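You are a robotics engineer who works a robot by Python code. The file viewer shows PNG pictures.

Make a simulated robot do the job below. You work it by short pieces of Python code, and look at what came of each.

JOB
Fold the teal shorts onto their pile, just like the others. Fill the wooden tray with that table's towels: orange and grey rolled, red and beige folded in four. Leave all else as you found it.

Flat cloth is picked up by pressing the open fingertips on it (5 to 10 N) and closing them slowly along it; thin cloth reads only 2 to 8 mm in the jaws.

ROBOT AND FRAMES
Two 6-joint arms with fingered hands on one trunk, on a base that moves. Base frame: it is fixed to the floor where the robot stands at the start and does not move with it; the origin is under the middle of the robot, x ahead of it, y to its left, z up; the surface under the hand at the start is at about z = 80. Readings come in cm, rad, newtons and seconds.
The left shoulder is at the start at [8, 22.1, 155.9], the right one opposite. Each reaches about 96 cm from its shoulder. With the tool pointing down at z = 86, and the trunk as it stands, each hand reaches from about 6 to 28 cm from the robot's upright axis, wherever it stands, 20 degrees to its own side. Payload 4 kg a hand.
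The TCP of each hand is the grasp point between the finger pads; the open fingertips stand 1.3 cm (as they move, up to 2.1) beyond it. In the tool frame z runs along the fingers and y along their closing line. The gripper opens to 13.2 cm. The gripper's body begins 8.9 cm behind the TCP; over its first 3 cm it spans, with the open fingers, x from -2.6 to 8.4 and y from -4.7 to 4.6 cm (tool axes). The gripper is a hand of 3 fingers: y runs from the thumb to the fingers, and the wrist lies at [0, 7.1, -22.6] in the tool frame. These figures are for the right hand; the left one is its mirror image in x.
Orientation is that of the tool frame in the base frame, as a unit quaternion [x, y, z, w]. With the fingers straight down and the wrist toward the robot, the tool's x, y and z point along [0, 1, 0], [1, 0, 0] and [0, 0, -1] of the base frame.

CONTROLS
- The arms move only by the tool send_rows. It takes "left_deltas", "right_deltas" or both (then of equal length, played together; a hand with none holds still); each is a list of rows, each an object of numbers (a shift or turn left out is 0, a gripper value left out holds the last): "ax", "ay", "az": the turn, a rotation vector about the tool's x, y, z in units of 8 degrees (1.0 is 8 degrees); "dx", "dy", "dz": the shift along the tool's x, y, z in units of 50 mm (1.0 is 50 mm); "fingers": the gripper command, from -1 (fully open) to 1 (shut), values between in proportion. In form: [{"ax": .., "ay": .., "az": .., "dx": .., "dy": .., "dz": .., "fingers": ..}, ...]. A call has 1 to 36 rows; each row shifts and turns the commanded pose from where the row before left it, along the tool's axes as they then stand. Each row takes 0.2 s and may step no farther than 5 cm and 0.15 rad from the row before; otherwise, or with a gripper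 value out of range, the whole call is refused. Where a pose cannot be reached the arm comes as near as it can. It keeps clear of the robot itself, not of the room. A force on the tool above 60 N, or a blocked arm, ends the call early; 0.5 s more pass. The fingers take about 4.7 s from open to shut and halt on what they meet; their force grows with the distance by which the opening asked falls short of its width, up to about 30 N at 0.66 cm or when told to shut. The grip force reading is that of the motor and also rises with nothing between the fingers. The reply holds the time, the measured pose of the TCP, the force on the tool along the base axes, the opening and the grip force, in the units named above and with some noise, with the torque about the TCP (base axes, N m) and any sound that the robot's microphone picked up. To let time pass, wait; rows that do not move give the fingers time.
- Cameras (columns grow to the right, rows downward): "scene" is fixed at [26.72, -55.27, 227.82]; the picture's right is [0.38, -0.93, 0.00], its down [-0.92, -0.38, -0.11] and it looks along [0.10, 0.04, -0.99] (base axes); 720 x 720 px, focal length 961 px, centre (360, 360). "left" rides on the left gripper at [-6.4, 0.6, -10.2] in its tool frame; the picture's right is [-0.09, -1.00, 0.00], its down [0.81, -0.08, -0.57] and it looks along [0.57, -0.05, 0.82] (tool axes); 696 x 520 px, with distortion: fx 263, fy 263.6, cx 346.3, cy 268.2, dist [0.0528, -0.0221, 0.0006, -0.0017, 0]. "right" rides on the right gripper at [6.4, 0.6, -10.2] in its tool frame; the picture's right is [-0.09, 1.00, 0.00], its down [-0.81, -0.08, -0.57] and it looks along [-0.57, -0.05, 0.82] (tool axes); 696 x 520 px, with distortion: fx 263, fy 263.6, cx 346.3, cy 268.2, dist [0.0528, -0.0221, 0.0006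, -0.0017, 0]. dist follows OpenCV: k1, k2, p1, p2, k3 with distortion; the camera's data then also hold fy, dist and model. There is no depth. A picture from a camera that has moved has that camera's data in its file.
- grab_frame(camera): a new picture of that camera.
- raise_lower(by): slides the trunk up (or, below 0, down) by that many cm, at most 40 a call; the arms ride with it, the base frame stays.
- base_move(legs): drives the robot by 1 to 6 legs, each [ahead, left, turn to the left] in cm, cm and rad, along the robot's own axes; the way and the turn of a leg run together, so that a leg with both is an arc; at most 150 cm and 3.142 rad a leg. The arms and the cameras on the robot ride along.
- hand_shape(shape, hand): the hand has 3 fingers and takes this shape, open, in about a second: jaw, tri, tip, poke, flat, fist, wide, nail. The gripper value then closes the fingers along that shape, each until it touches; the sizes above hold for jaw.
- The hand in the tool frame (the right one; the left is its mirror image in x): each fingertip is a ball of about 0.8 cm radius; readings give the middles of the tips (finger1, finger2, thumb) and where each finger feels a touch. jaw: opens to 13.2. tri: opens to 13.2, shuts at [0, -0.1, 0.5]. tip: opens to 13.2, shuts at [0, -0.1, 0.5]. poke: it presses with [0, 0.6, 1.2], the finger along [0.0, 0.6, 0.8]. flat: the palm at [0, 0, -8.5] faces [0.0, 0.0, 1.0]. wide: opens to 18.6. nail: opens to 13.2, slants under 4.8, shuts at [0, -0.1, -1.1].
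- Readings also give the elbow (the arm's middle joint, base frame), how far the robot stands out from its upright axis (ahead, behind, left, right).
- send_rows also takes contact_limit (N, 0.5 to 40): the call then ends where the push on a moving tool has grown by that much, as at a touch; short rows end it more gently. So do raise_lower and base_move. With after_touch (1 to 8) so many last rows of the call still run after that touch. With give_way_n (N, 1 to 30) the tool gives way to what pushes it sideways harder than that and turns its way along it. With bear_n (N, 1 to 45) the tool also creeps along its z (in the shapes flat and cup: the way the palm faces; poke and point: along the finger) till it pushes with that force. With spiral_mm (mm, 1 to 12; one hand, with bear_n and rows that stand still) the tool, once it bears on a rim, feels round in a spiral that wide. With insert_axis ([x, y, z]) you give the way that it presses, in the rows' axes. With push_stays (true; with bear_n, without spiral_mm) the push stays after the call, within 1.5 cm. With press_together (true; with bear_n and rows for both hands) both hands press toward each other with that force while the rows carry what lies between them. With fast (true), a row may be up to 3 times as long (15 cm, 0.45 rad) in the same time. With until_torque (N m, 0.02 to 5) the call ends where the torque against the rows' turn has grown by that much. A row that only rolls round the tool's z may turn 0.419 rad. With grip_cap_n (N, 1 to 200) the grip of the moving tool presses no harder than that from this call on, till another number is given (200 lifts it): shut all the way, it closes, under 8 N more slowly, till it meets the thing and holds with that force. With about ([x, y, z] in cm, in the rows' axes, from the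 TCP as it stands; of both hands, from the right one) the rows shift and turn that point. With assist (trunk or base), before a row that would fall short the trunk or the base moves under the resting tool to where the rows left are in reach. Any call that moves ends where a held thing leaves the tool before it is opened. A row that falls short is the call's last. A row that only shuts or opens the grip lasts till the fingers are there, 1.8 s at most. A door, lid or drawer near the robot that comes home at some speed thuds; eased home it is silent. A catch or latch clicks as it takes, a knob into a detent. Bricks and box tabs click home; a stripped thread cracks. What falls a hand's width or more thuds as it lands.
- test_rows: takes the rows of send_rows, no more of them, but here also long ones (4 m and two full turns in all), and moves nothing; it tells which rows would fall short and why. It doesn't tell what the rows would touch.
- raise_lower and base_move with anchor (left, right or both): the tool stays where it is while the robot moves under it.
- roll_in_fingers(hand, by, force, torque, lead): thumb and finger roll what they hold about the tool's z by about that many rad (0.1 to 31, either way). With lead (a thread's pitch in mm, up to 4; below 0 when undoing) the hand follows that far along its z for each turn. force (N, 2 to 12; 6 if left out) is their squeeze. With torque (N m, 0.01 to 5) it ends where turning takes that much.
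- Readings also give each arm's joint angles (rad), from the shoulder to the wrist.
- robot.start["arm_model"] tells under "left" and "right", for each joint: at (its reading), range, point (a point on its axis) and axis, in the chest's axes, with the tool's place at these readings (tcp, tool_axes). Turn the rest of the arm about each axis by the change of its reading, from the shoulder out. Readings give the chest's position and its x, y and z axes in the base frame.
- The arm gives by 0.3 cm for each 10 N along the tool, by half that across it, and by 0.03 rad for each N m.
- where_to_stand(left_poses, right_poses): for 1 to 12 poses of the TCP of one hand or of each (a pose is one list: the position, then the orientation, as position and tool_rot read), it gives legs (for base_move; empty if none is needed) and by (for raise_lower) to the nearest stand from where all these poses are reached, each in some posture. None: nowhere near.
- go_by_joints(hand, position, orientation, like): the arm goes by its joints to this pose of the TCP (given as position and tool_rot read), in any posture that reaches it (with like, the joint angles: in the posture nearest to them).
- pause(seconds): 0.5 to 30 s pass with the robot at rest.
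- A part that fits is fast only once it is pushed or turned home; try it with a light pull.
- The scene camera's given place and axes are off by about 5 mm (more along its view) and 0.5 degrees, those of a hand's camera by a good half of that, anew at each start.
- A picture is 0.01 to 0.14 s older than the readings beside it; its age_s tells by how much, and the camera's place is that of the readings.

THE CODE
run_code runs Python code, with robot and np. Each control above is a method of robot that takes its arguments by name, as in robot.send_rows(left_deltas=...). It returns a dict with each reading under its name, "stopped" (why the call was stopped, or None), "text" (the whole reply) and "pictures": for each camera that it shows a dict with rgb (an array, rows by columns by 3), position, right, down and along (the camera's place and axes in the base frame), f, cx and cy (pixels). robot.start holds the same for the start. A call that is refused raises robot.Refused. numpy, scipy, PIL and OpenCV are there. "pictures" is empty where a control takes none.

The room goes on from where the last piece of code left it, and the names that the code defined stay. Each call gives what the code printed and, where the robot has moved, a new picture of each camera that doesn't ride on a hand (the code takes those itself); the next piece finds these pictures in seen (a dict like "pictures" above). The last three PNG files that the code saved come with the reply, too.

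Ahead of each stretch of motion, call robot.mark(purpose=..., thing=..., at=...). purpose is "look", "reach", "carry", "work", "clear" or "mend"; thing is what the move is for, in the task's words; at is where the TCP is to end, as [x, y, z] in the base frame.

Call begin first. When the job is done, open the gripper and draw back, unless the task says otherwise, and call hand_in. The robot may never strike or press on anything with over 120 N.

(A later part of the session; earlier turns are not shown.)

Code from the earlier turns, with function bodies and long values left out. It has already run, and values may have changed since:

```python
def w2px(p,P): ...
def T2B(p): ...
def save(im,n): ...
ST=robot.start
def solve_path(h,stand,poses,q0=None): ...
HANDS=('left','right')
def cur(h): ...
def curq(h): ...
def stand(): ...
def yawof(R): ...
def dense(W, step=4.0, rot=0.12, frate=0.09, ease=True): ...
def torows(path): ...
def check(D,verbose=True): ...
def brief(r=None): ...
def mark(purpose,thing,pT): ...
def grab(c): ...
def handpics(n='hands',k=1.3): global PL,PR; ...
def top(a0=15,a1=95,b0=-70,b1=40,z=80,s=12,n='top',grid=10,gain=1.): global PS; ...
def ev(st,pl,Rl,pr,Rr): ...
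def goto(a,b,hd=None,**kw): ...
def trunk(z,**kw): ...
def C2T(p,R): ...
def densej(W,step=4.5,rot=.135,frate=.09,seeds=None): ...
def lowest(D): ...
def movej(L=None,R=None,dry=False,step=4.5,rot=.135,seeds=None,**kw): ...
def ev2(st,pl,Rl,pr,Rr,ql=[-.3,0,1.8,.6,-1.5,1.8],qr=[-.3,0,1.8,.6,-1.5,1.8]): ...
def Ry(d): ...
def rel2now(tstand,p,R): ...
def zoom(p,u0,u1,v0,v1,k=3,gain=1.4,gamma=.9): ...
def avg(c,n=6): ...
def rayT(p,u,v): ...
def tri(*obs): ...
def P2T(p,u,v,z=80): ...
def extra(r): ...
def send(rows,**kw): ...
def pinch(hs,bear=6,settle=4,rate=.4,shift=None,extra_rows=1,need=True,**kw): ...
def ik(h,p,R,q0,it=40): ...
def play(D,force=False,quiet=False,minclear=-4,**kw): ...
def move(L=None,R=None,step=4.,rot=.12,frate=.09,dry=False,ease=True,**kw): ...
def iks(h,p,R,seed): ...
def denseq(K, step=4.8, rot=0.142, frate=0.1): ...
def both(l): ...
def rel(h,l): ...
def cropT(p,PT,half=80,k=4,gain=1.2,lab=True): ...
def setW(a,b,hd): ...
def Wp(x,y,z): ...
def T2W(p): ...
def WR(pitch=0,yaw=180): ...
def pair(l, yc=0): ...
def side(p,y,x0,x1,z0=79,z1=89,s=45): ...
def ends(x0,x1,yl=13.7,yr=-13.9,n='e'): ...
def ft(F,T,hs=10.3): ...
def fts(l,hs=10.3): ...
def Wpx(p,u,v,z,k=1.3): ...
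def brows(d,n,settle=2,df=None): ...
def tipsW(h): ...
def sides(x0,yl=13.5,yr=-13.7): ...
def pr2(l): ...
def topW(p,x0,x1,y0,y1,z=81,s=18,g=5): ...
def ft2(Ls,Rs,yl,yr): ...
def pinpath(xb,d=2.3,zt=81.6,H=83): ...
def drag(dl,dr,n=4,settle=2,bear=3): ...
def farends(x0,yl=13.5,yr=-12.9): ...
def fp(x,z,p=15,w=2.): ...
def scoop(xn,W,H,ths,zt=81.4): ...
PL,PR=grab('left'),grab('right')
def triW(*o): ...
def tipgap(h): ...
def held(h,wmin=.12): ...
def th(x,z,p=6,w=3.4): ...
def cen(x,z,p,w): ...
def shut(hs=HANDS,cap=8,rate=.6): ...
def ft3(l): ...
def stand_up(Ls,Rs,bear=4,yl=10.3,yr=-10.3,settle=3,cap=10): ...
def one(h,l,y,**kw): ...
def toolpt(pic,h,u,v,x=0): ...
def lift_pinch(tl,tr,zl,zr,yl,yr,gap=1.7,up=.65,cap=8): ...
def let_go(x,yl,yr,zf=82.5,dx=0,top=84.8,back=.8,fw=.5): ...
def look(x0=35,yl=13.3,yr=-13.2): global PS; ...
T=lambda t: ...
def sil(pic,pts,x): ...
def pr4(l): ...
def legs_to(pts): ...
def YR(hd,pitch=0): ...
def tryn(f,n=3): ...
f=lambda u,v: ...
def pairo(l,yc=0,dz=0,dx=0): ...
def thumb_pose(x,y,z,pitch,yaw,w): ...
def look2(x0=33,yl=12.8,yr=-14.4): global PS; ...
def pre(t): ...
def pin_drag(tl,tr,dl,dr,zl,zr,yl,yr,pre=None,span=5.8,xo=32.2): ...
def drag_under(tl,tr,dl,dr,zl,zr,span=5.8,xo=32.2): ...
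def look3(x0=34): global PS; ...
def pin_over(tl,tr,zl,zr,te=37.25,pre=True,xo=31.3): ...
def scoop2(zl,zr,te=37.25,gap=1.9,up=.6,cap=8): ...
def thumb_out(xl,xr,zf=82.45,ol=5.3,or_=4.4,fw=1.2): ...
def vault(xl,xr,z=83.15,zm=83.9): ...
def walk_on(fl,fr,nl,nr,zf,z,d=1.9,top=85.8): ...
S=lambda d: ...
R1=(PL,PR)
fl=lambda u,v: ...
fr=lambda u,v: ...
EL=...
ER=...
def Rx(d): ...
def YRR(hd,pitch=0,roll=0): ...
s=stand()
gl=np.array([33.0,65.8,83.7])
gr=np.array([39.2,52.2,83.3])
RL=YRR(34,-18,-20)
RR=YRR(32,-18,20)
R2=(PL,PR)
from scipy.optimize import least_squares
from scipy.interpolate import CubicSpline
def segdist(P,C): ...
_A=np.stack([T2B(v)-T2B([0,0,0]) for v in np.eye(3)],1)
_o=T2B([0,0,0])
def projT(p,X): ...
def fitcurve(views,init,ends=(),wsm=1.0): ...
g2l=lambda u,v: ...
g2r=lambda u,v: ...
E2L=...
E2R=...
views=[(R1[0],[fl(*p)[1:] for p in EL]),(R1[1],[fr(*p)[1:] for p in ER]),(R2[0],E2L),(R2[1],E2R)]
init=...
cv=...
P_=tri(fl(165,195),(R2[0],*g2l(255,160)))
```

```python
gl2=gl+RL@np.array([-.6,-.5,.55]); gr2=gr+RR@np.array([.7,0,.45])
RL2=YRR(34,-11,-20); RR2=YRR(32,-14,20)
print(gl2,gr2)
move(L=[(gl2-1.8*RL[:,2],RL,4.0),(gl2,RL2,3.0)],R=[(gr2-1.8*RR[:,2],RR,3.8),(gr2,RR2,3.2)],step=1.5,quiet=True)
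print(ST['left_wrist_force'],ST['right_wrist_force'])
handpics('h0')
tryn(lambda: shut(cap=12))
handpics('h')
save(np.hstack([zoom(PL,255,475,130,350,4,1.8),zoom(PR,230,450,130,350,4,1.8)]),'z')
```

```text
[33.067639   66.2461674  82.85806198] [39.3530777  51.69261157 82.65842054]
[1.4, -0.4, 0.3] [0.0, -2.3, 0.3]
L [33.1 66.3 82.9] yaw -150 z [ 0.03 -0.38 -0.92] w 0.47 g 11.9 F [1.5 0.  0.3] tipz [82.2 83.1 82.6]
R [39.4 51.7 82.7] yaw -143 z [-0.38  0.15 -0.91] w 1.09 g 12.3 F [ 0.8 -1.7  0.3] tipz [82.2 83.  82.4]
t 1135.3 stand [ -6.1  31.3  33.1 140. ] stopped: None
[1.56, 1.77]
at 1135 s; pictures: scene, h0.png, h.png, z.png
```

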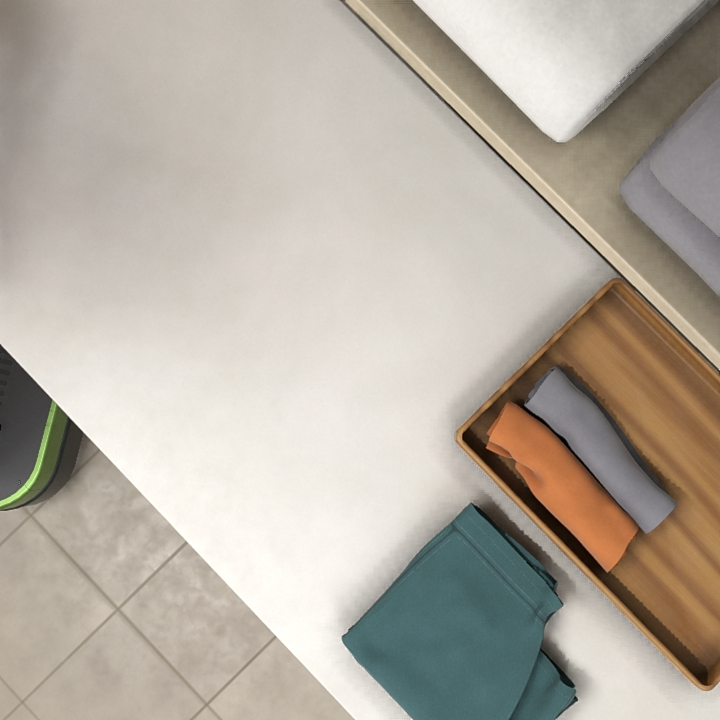

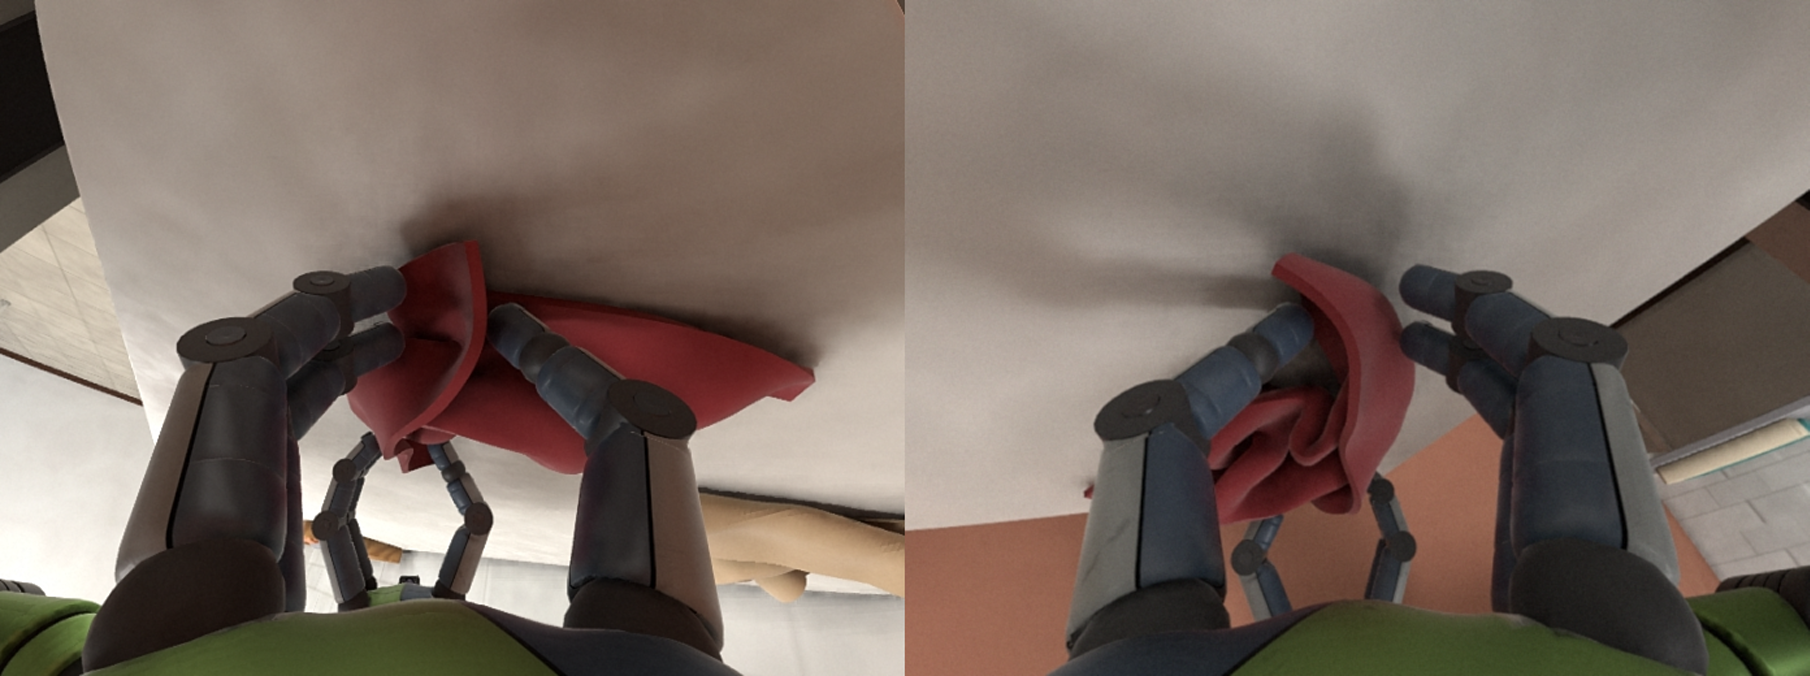

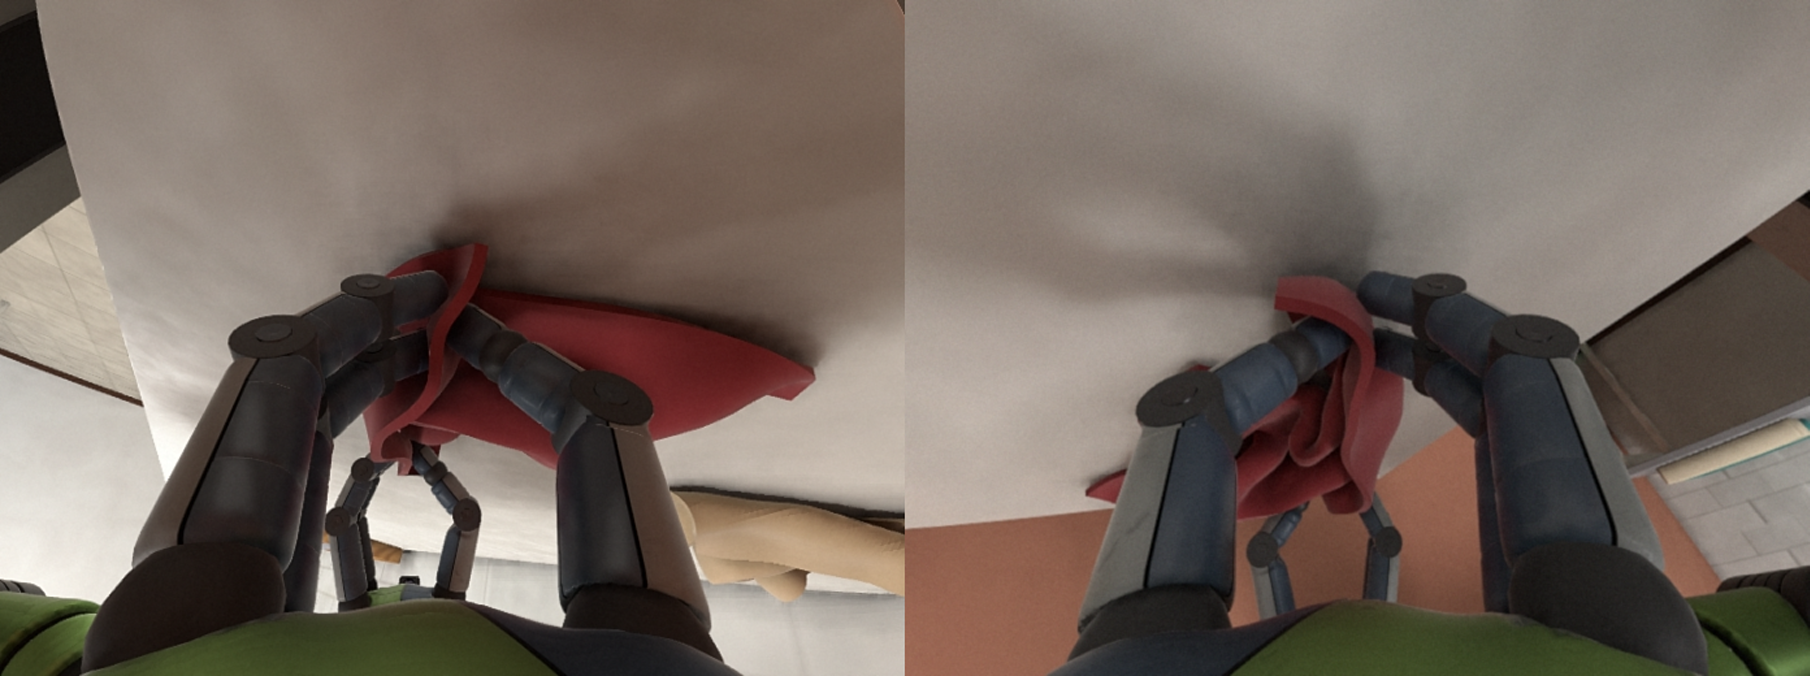

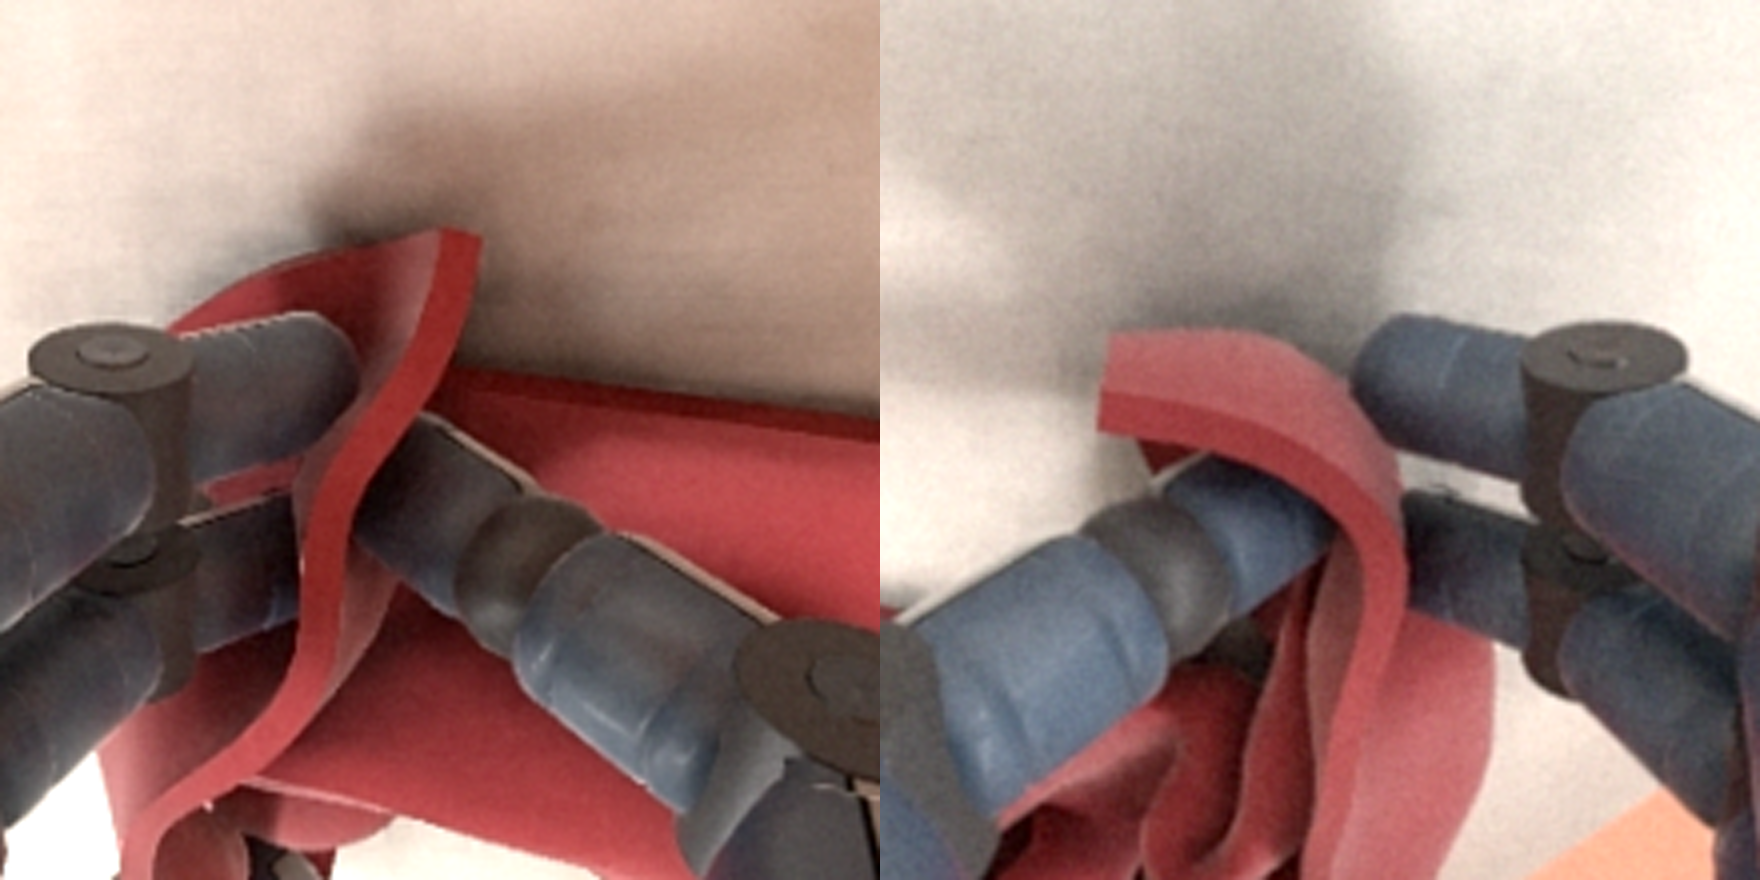

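```python
s=stand(); setW(*s[:3]); pl,pr=T2W(cur('left')[0]),T2W(cur('right')[0]); print(pl,pr)
mark('carry','red towel',Wp(60,-10.2,129))
hd=s[2]
move(L=[(Wp(52,8.7,87),YRR(hd+1,-5,-14)),(Wp(53,9.6,96),YRR(hd,12,-5))],R=[(Wp(50.5,-8.4,87),YRR(hd-1,-6,14)),(Wp(53,-9.8,96),YRR(hd,12,5))],step=[2,3],quiet=True)
print([tipgap(h) for h in HANDS]); handpics('h0')
if min(tipgap(h) for h in HANDS)>1.1:
    move(**pair([(56,110,38,10.0),(59,122,56,10.1),(60,129,62,10.1)]))
    print([tipgap(h) for h in HANDS]); handpics('h')
```

```text
[51.92514682  7.93947275 82.89      ] [49.25418355 -7.71429214 82.7       ]
[1.475, 1.65]
11 rows {'left': 'err 0.00@0 marg 0.08 jump 0.06 zlink 102 q [-0.39, 0.23, 2.44, -0.49, -0.94, -2.93]', 'right': 'err 0.00@0 marg 0.08 jump 0.07 zlink 103 q [-0.4, 0.24, 2.44, -0.48, -0.94, -2.93]'} clear 7.0@5
L [ 38.7  72.2 129. ] yaw -147 z [ 0.74  0.48 -0.47] w 0.43 g 11.8 F [ 3.3 -6.5 -3.5] tipz [128.2 128.2 129.5]
R [ 49.5  55.6 129. ] yaw -147 z [ 0.74  0.49 -0.47] w 0.78 g 12.1 F [-5.5  5.5  3.5] tipz [128.4 128.2 129.7]
t 1141.1 stand [ -6.1  31.3  33.1 140. ] stopped: None
[1.465, 1.48]
at 1141 s; pictures: scene, h0.png, h.png
```

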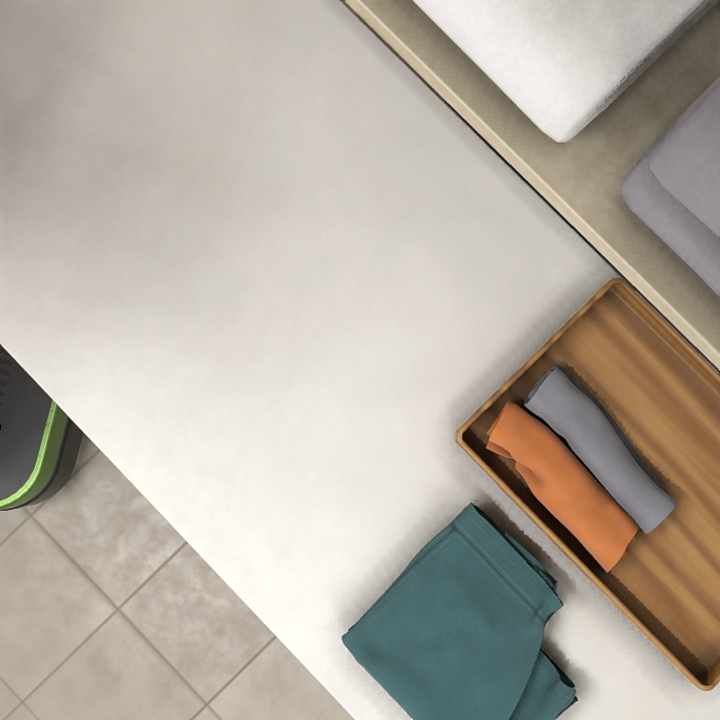

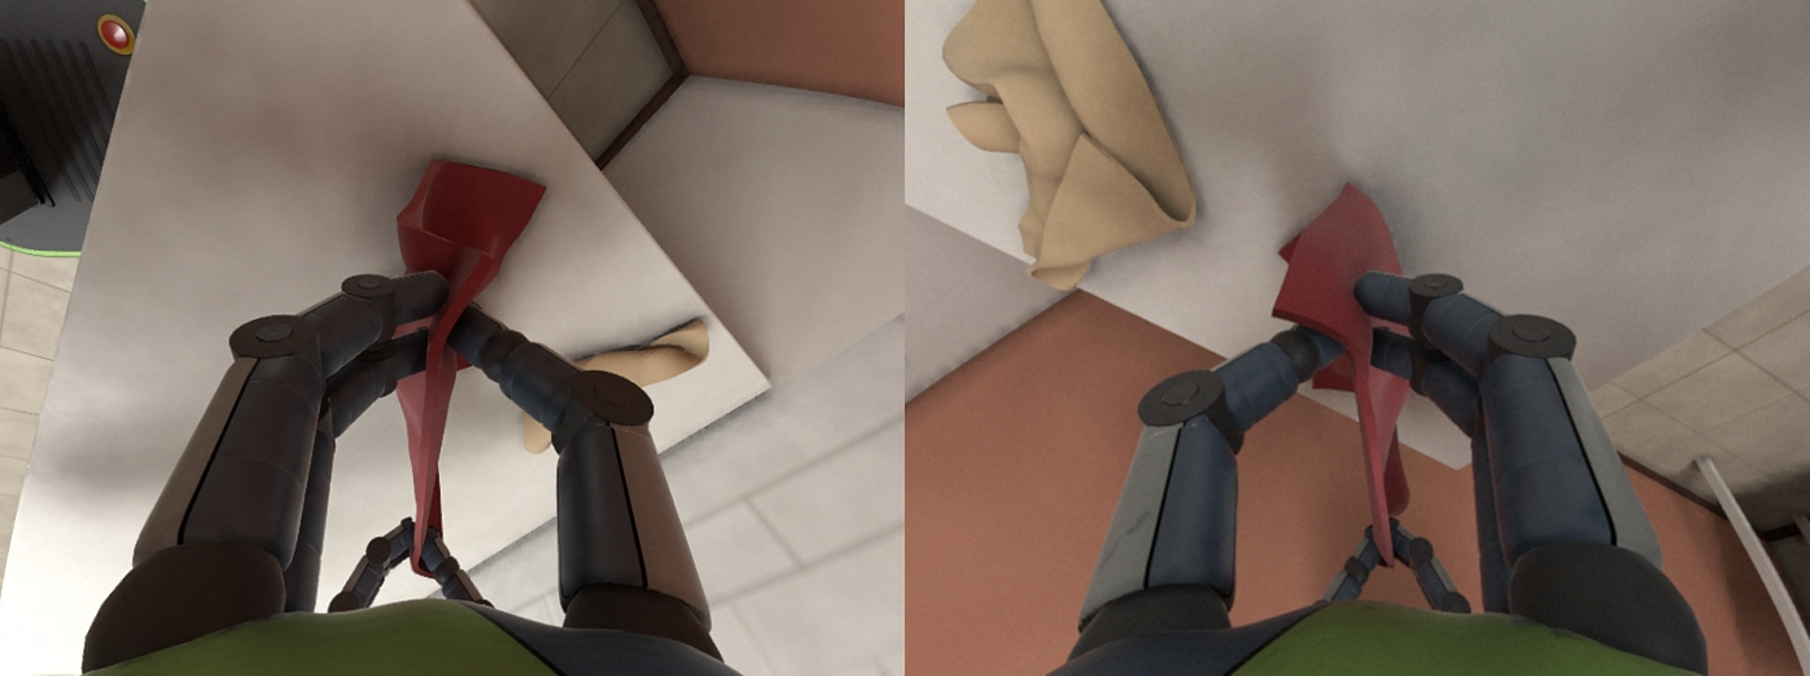

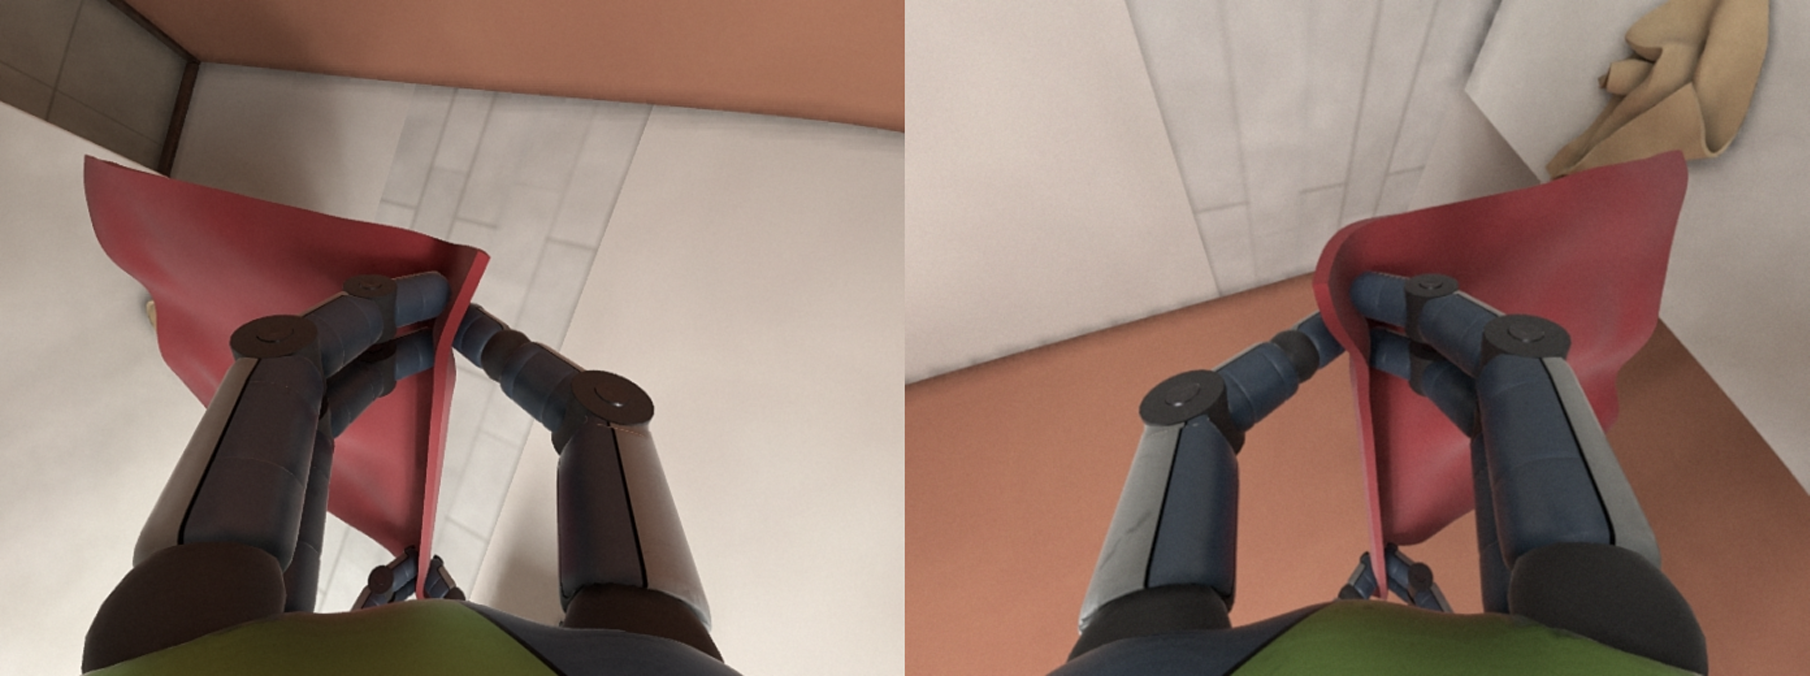

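```python
k=1.3
mark('carry','red towel',[26.5,-20.3,129])
move(**pair([(60,129,62,9.8)]),quiet=True)
legs_to([(-9,29,-45)])
s=stand(); setW(*s[:3]); print(T2W(cur('left')[0]),T2W(cur('right')[0]))
handpics('h'); PS=grab('scene')
```

```text
L [ 40.8  -6.  129. ] yaw 135 z [ 0.63 -0.62 -0.47] w 0.43 g 11.9 F [-4.6 -3.  -3.2] tipz [128.2 128.2 129.6]
R [ 26.9 -20.  129. ] yaw 136 z [ 0.62 -0.62 -0.47] w 0.74 g 12.1 F [3.  5.7 3.4] tipz [128.2 128.2 129.7]
t 1145.8 stand [ -8.6  29.2 -45.1 140. ] stopped: None
[ 59.84973417  10.23018667 129.        ] [ 59.91239451  -9.52404765 128.99      ]
at 1146 s; pictures: scene, h.png
```

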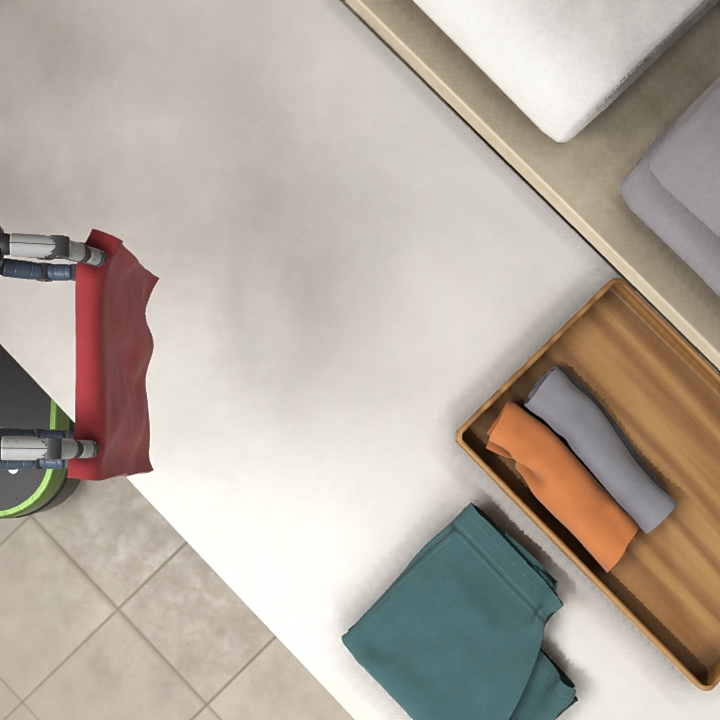

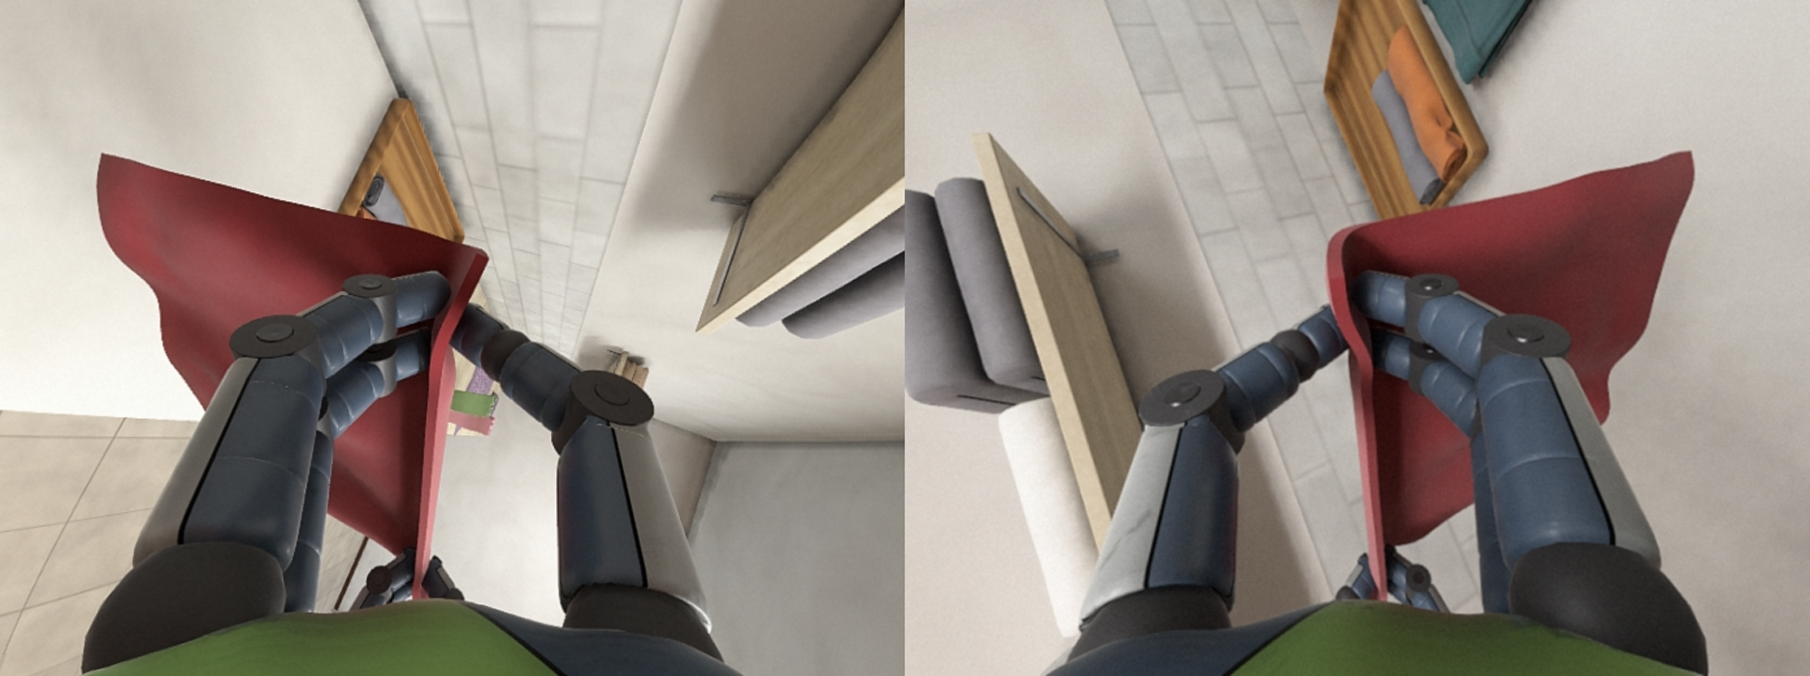

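```python
print('BL',triW((PS,158,278),(PL,102/k,154/k)))
print('BR',triW((PS,153,471),(PR,(1691-905)/k,152/k)))
print('TL',triW((PS,93,230),(PL,488/k,258/k)))
print('TR',triW((PS,68,475),(PR,(1333-905)/k,280/k)))
save(zoom(PS,40,180,210,500,3,1.3),'z')
lay=[(60.5,125,58,9.75),(63.5,122.8,56,9.75),(68,119.5,50,9.75),(75,113,42,9.75),(82,106.5,34,9.75),(85,103.5,30,9.75)]
D=move(**pair(lay,yc=.3),dry=True)
```

```text
BL (array([ 61.5,  12.4, 105.6]), [0.01, 0.01])
BR (array([ 61.8, -12. , 106.2]), [0.13, 0.13])
TL (array([ 60.1,  12.9, 129.8]), [0.06, 0.06])
TR (array([ 58.5, -12.2, 130.1]), [0.03, 0.03])
12 rows {'left': 'err 0.00@0 marg 0.09 jump 0.17 zlink 104 q [-0.2, 0.7, 1.15, -0.31, -0.66, -2.82]', 'right': 'err 0.00@0 marg 0.10 jump 0.17 zlink 104 q [-0.21, 0.7, 1.15, -0.32, -0.66, -2.81]'} clear 6.5@3
every row is in reach
at 1147 s; pictures: scene, z.png
```

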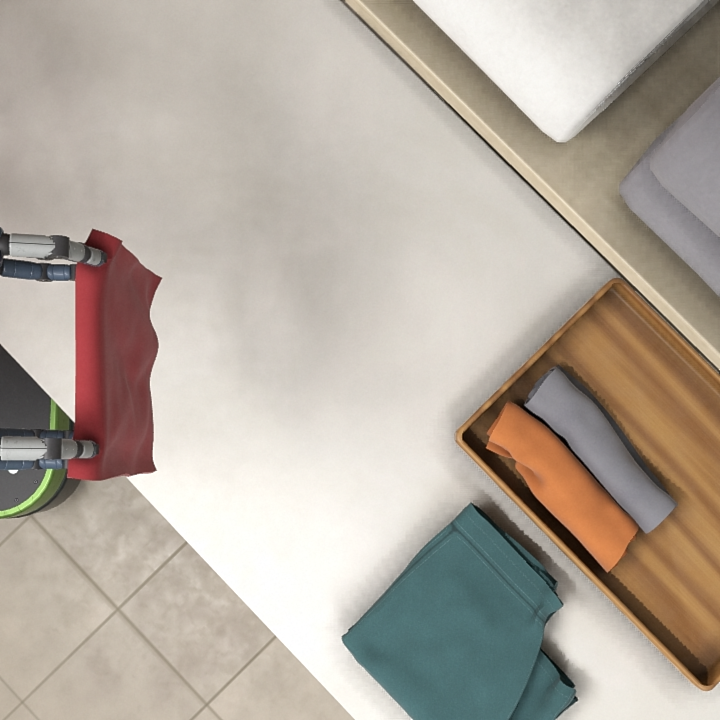

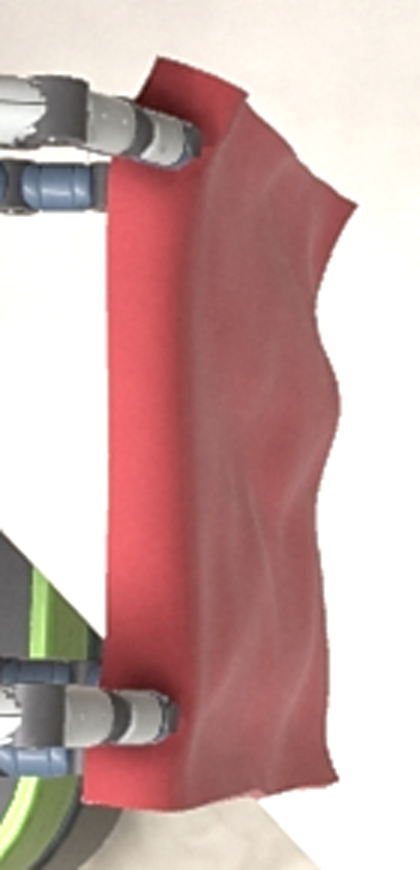

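```python
mark('work','red towel',Wp(77,-9.4,92.5))
lay=[(60.5,114,46,9.72),(61,106,36,9.72),(62.5,103.6,33,9.72),(67,99.8,28,9.72),(73,95,22,9.72),(77,92.6,18,9.72)]
move(**pair(lay,yc=.3),step=[4,3,1.8,2,2,2])
handpics('h'); PS=grab('scene')
save(np.hstack([topW(p,56,84,-17,17,80.4,16,2) for p in (PS,PL,PR)]),'t')
```

```text
20 rows {'left': 'err 0.00@0 marg 0.09 jump 0.11 zlink 103 q [-0.22, 0.54, 1.21, -0.27, -0.76, -2.83]', 'right': 'err 0.00@0 marg 0.09 jump 0.11 zlink 103 q [-0.22, 0.54, 1.2, -0.27, -0.76, -2.82]'} clear 6.4@6
L [ 52.7 -18.3  92.6] yaw 135 z [ 0.22 -0.22 -0.95] w 0.43 g 12.1 F [-2.  -1.5 -1. ] tipz [92.  92.1 92.6]
R [ 39.  -32.   92.7] yaw 135 z [ 0.22 -0.22 -0.95] w 0.74 g 11.5 F [0.7 2.9 2.2] tipz [92.2 92.  92.7]
t 1151.4 stand [ -8.6  29.1 -45.1 140. ] stopped: None
at 1151 s; pictures: scene, h.png, t.png
```

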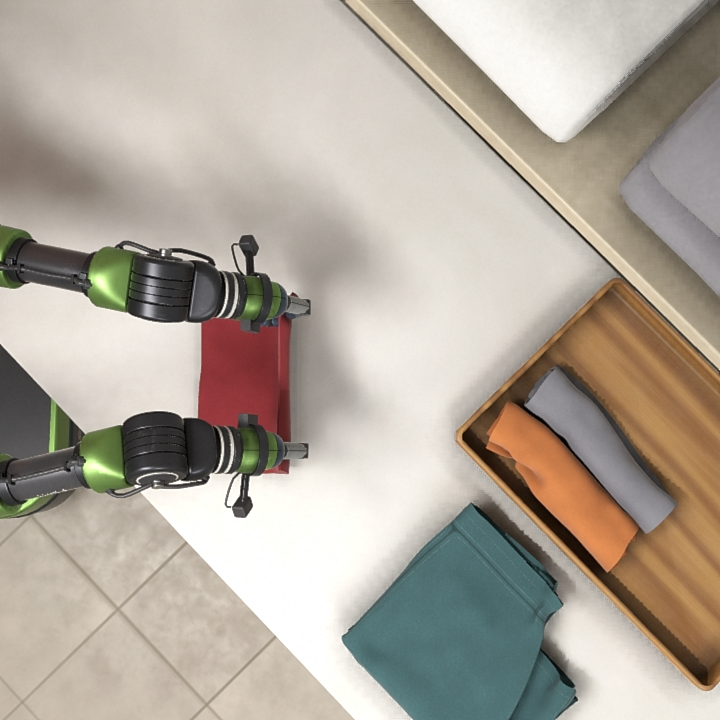

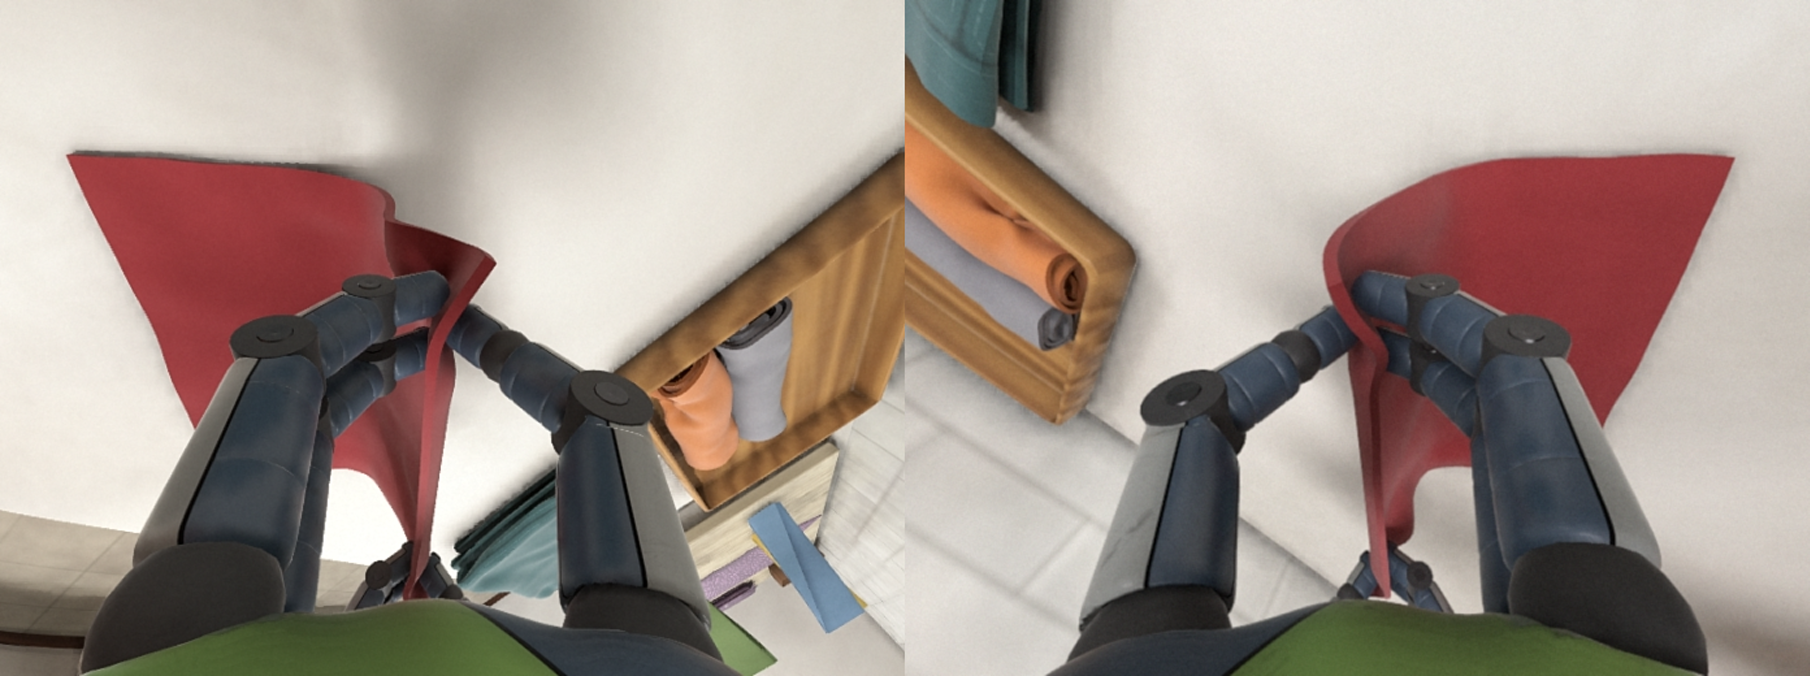

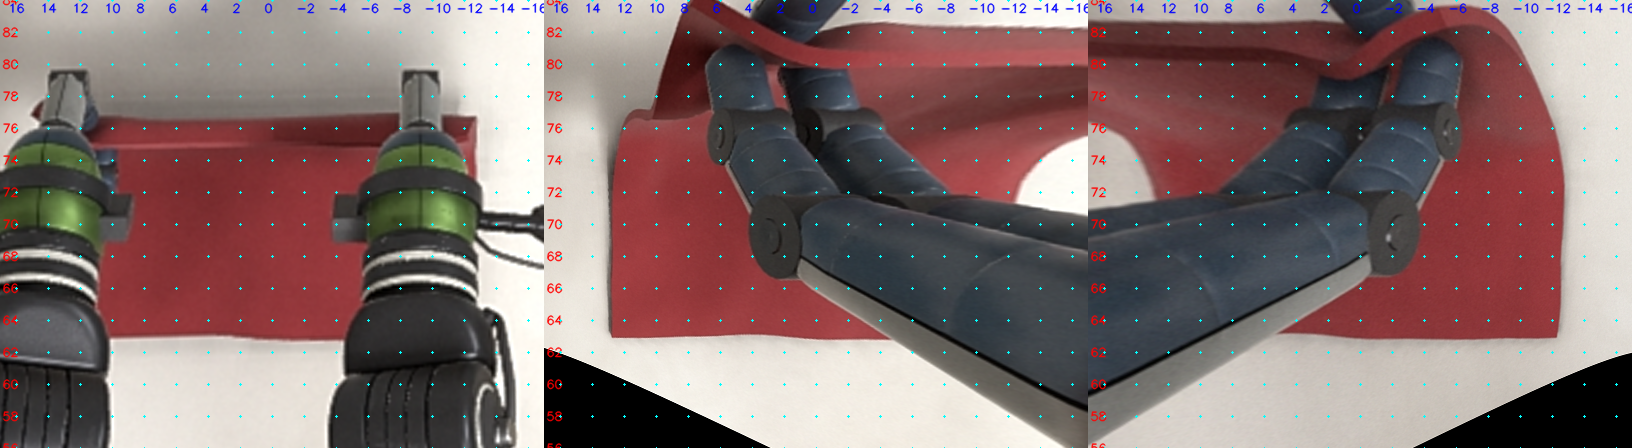

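```python
mark('work','red towel',Wp(65,-9.5,82.5))
move(**pair([(73,90.2,22,9.7),(68.7,86.8,25,9.7),(66,83.9,25,9.7),(65.1,82.6,25,9.7)],yc=.2),step=[2.2,2,1.6,1.2])
handpics('h'); PS=grab('scene')
save(np.hstack([topW(p,56,84,-17,17,80.4,16,2) for p in (PS,PL,PR)]),'t')
```

```text
11 rows {'left': 'err 0.01@0 marg 0.18 jump 0.07 zlink 100 q [-0.29, 0.13, 1.45, -0.53, -0.53, -2.55]', 'right': 'err 0.01@0 marg 0.19 jump 0.07 zlink 100 q [-0.3, 0.13, 1.45, -0.55, -0.53, -2.53]'} clear 6.4@10
L [ 44.4 -10.   82.6] yaw 135 z [ 0.3  -0.3  -0.91] w 0.43 g 12.1 F [-1.5 -1.9 -1. ] tipz [82.  82.1 82.7]
R [ 30.6 -23.7  82.6] yaw 135 z [ 0.3  -0.3  -0.91] w 0.74 g 12.3 F [1.3 2.4 2.7] tipz [82.  81.9 82.7]
t 1154.2 stand [ -8.6  29.1 -45.1 140. ] stopped: None
at 1154 s; pictures: scene, h.png, t.png
```

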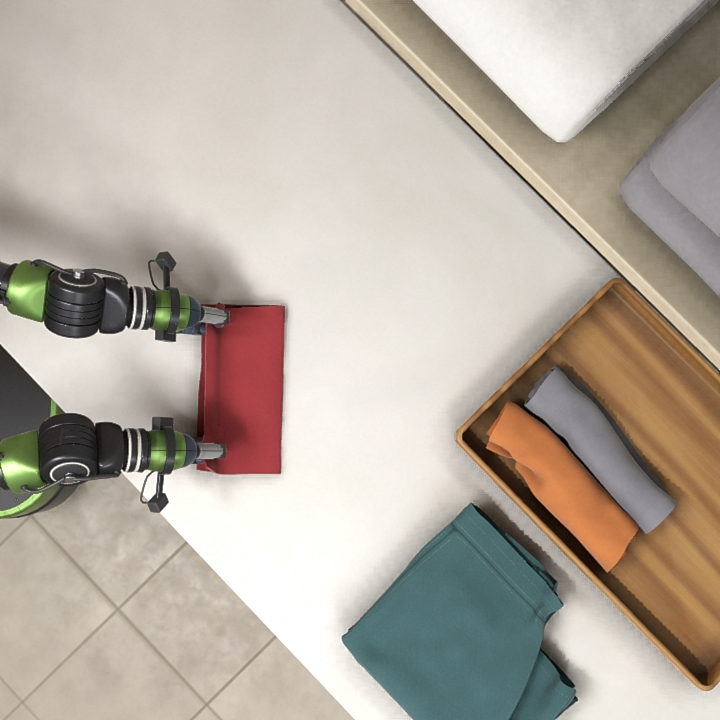

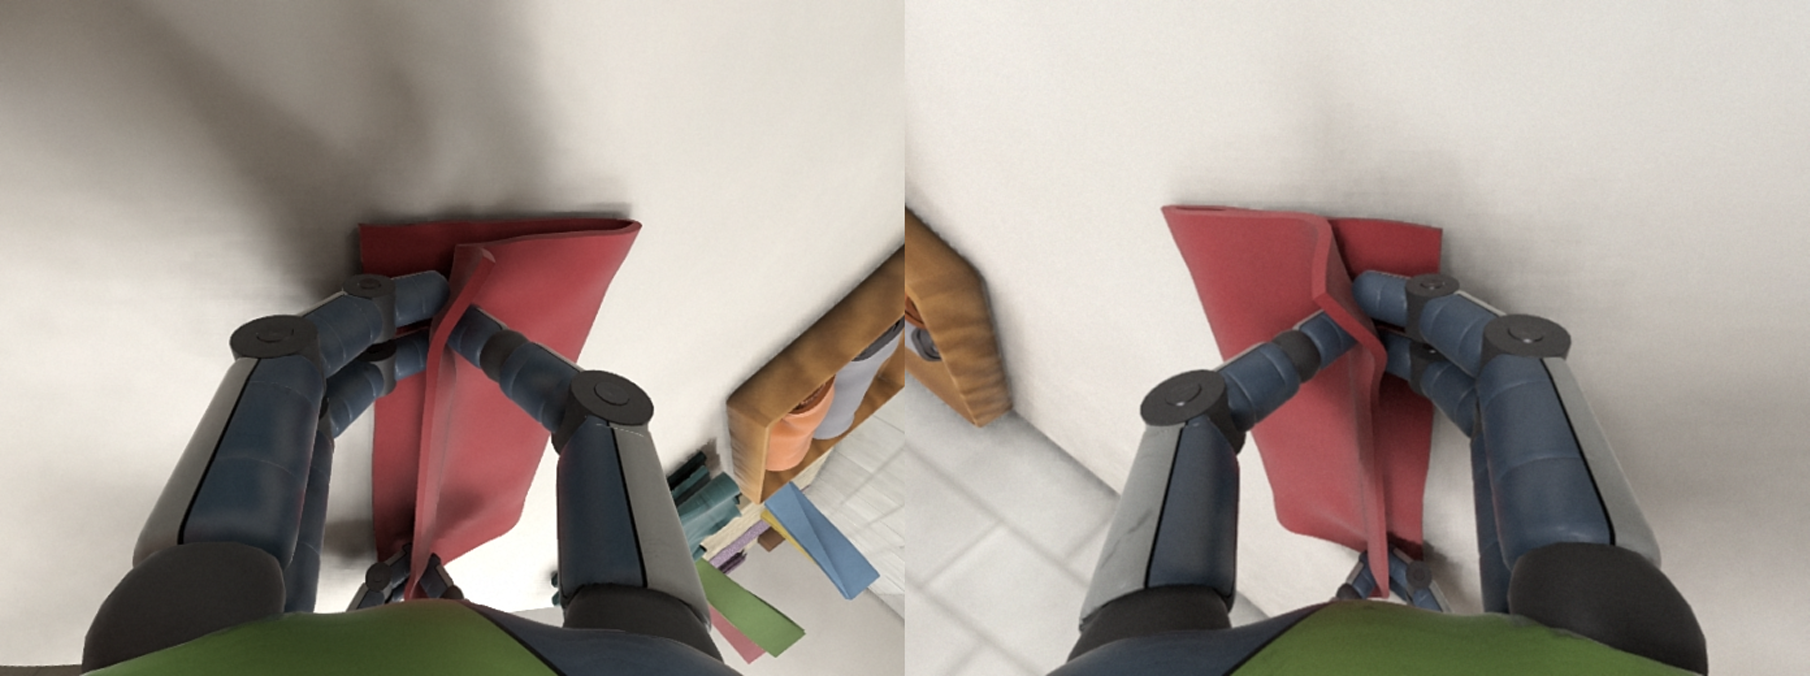

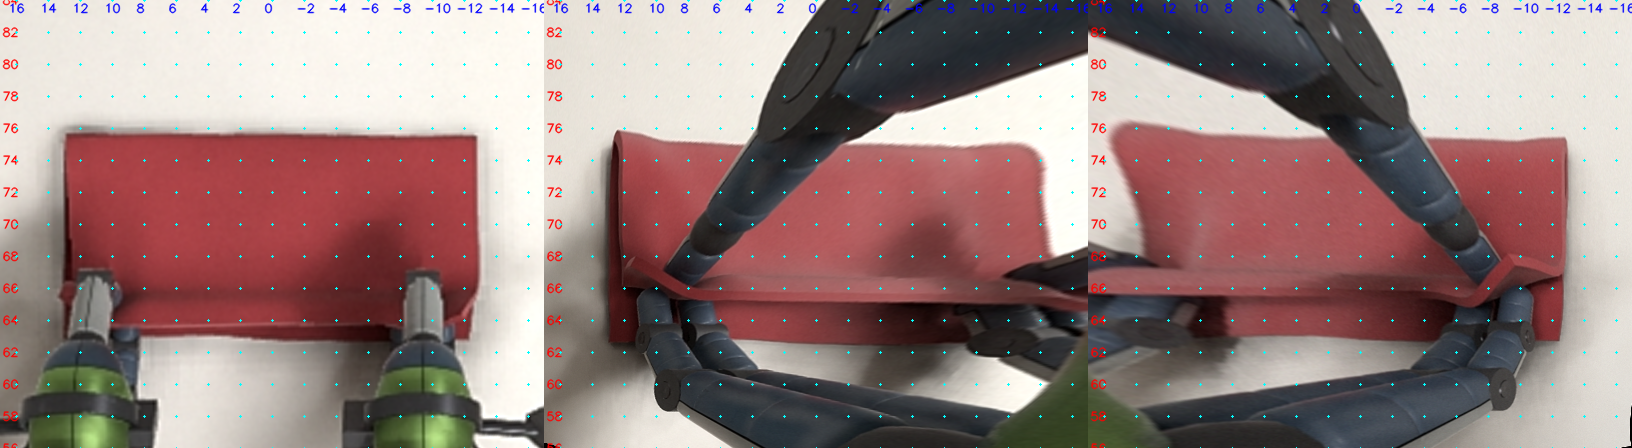

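```python
mark('clear','red towel',Wp(59,-9.5,92))
tryn(lambda: move(**pair([(65.0,82.65,25,9.7,1.3),(63.6,82.8,22,9.7,2.6),(61.6,83.3,18,9.7,3.2),(59.5,88,8,9.9,3.6),(59,92,0,10,3.6)],yc=.2),step=[1,1.2,1.5,2.5,3],frate=.09,quiet=True))
handpics('h'); PS=grab('scene')
save(np.hstack([topW(p,56,84,-17,17,80.8,16,2) for p in (PS,PL,PR)]),'t')
```

```text
at 1157 s; pictures: scene, h.png, t.png
```

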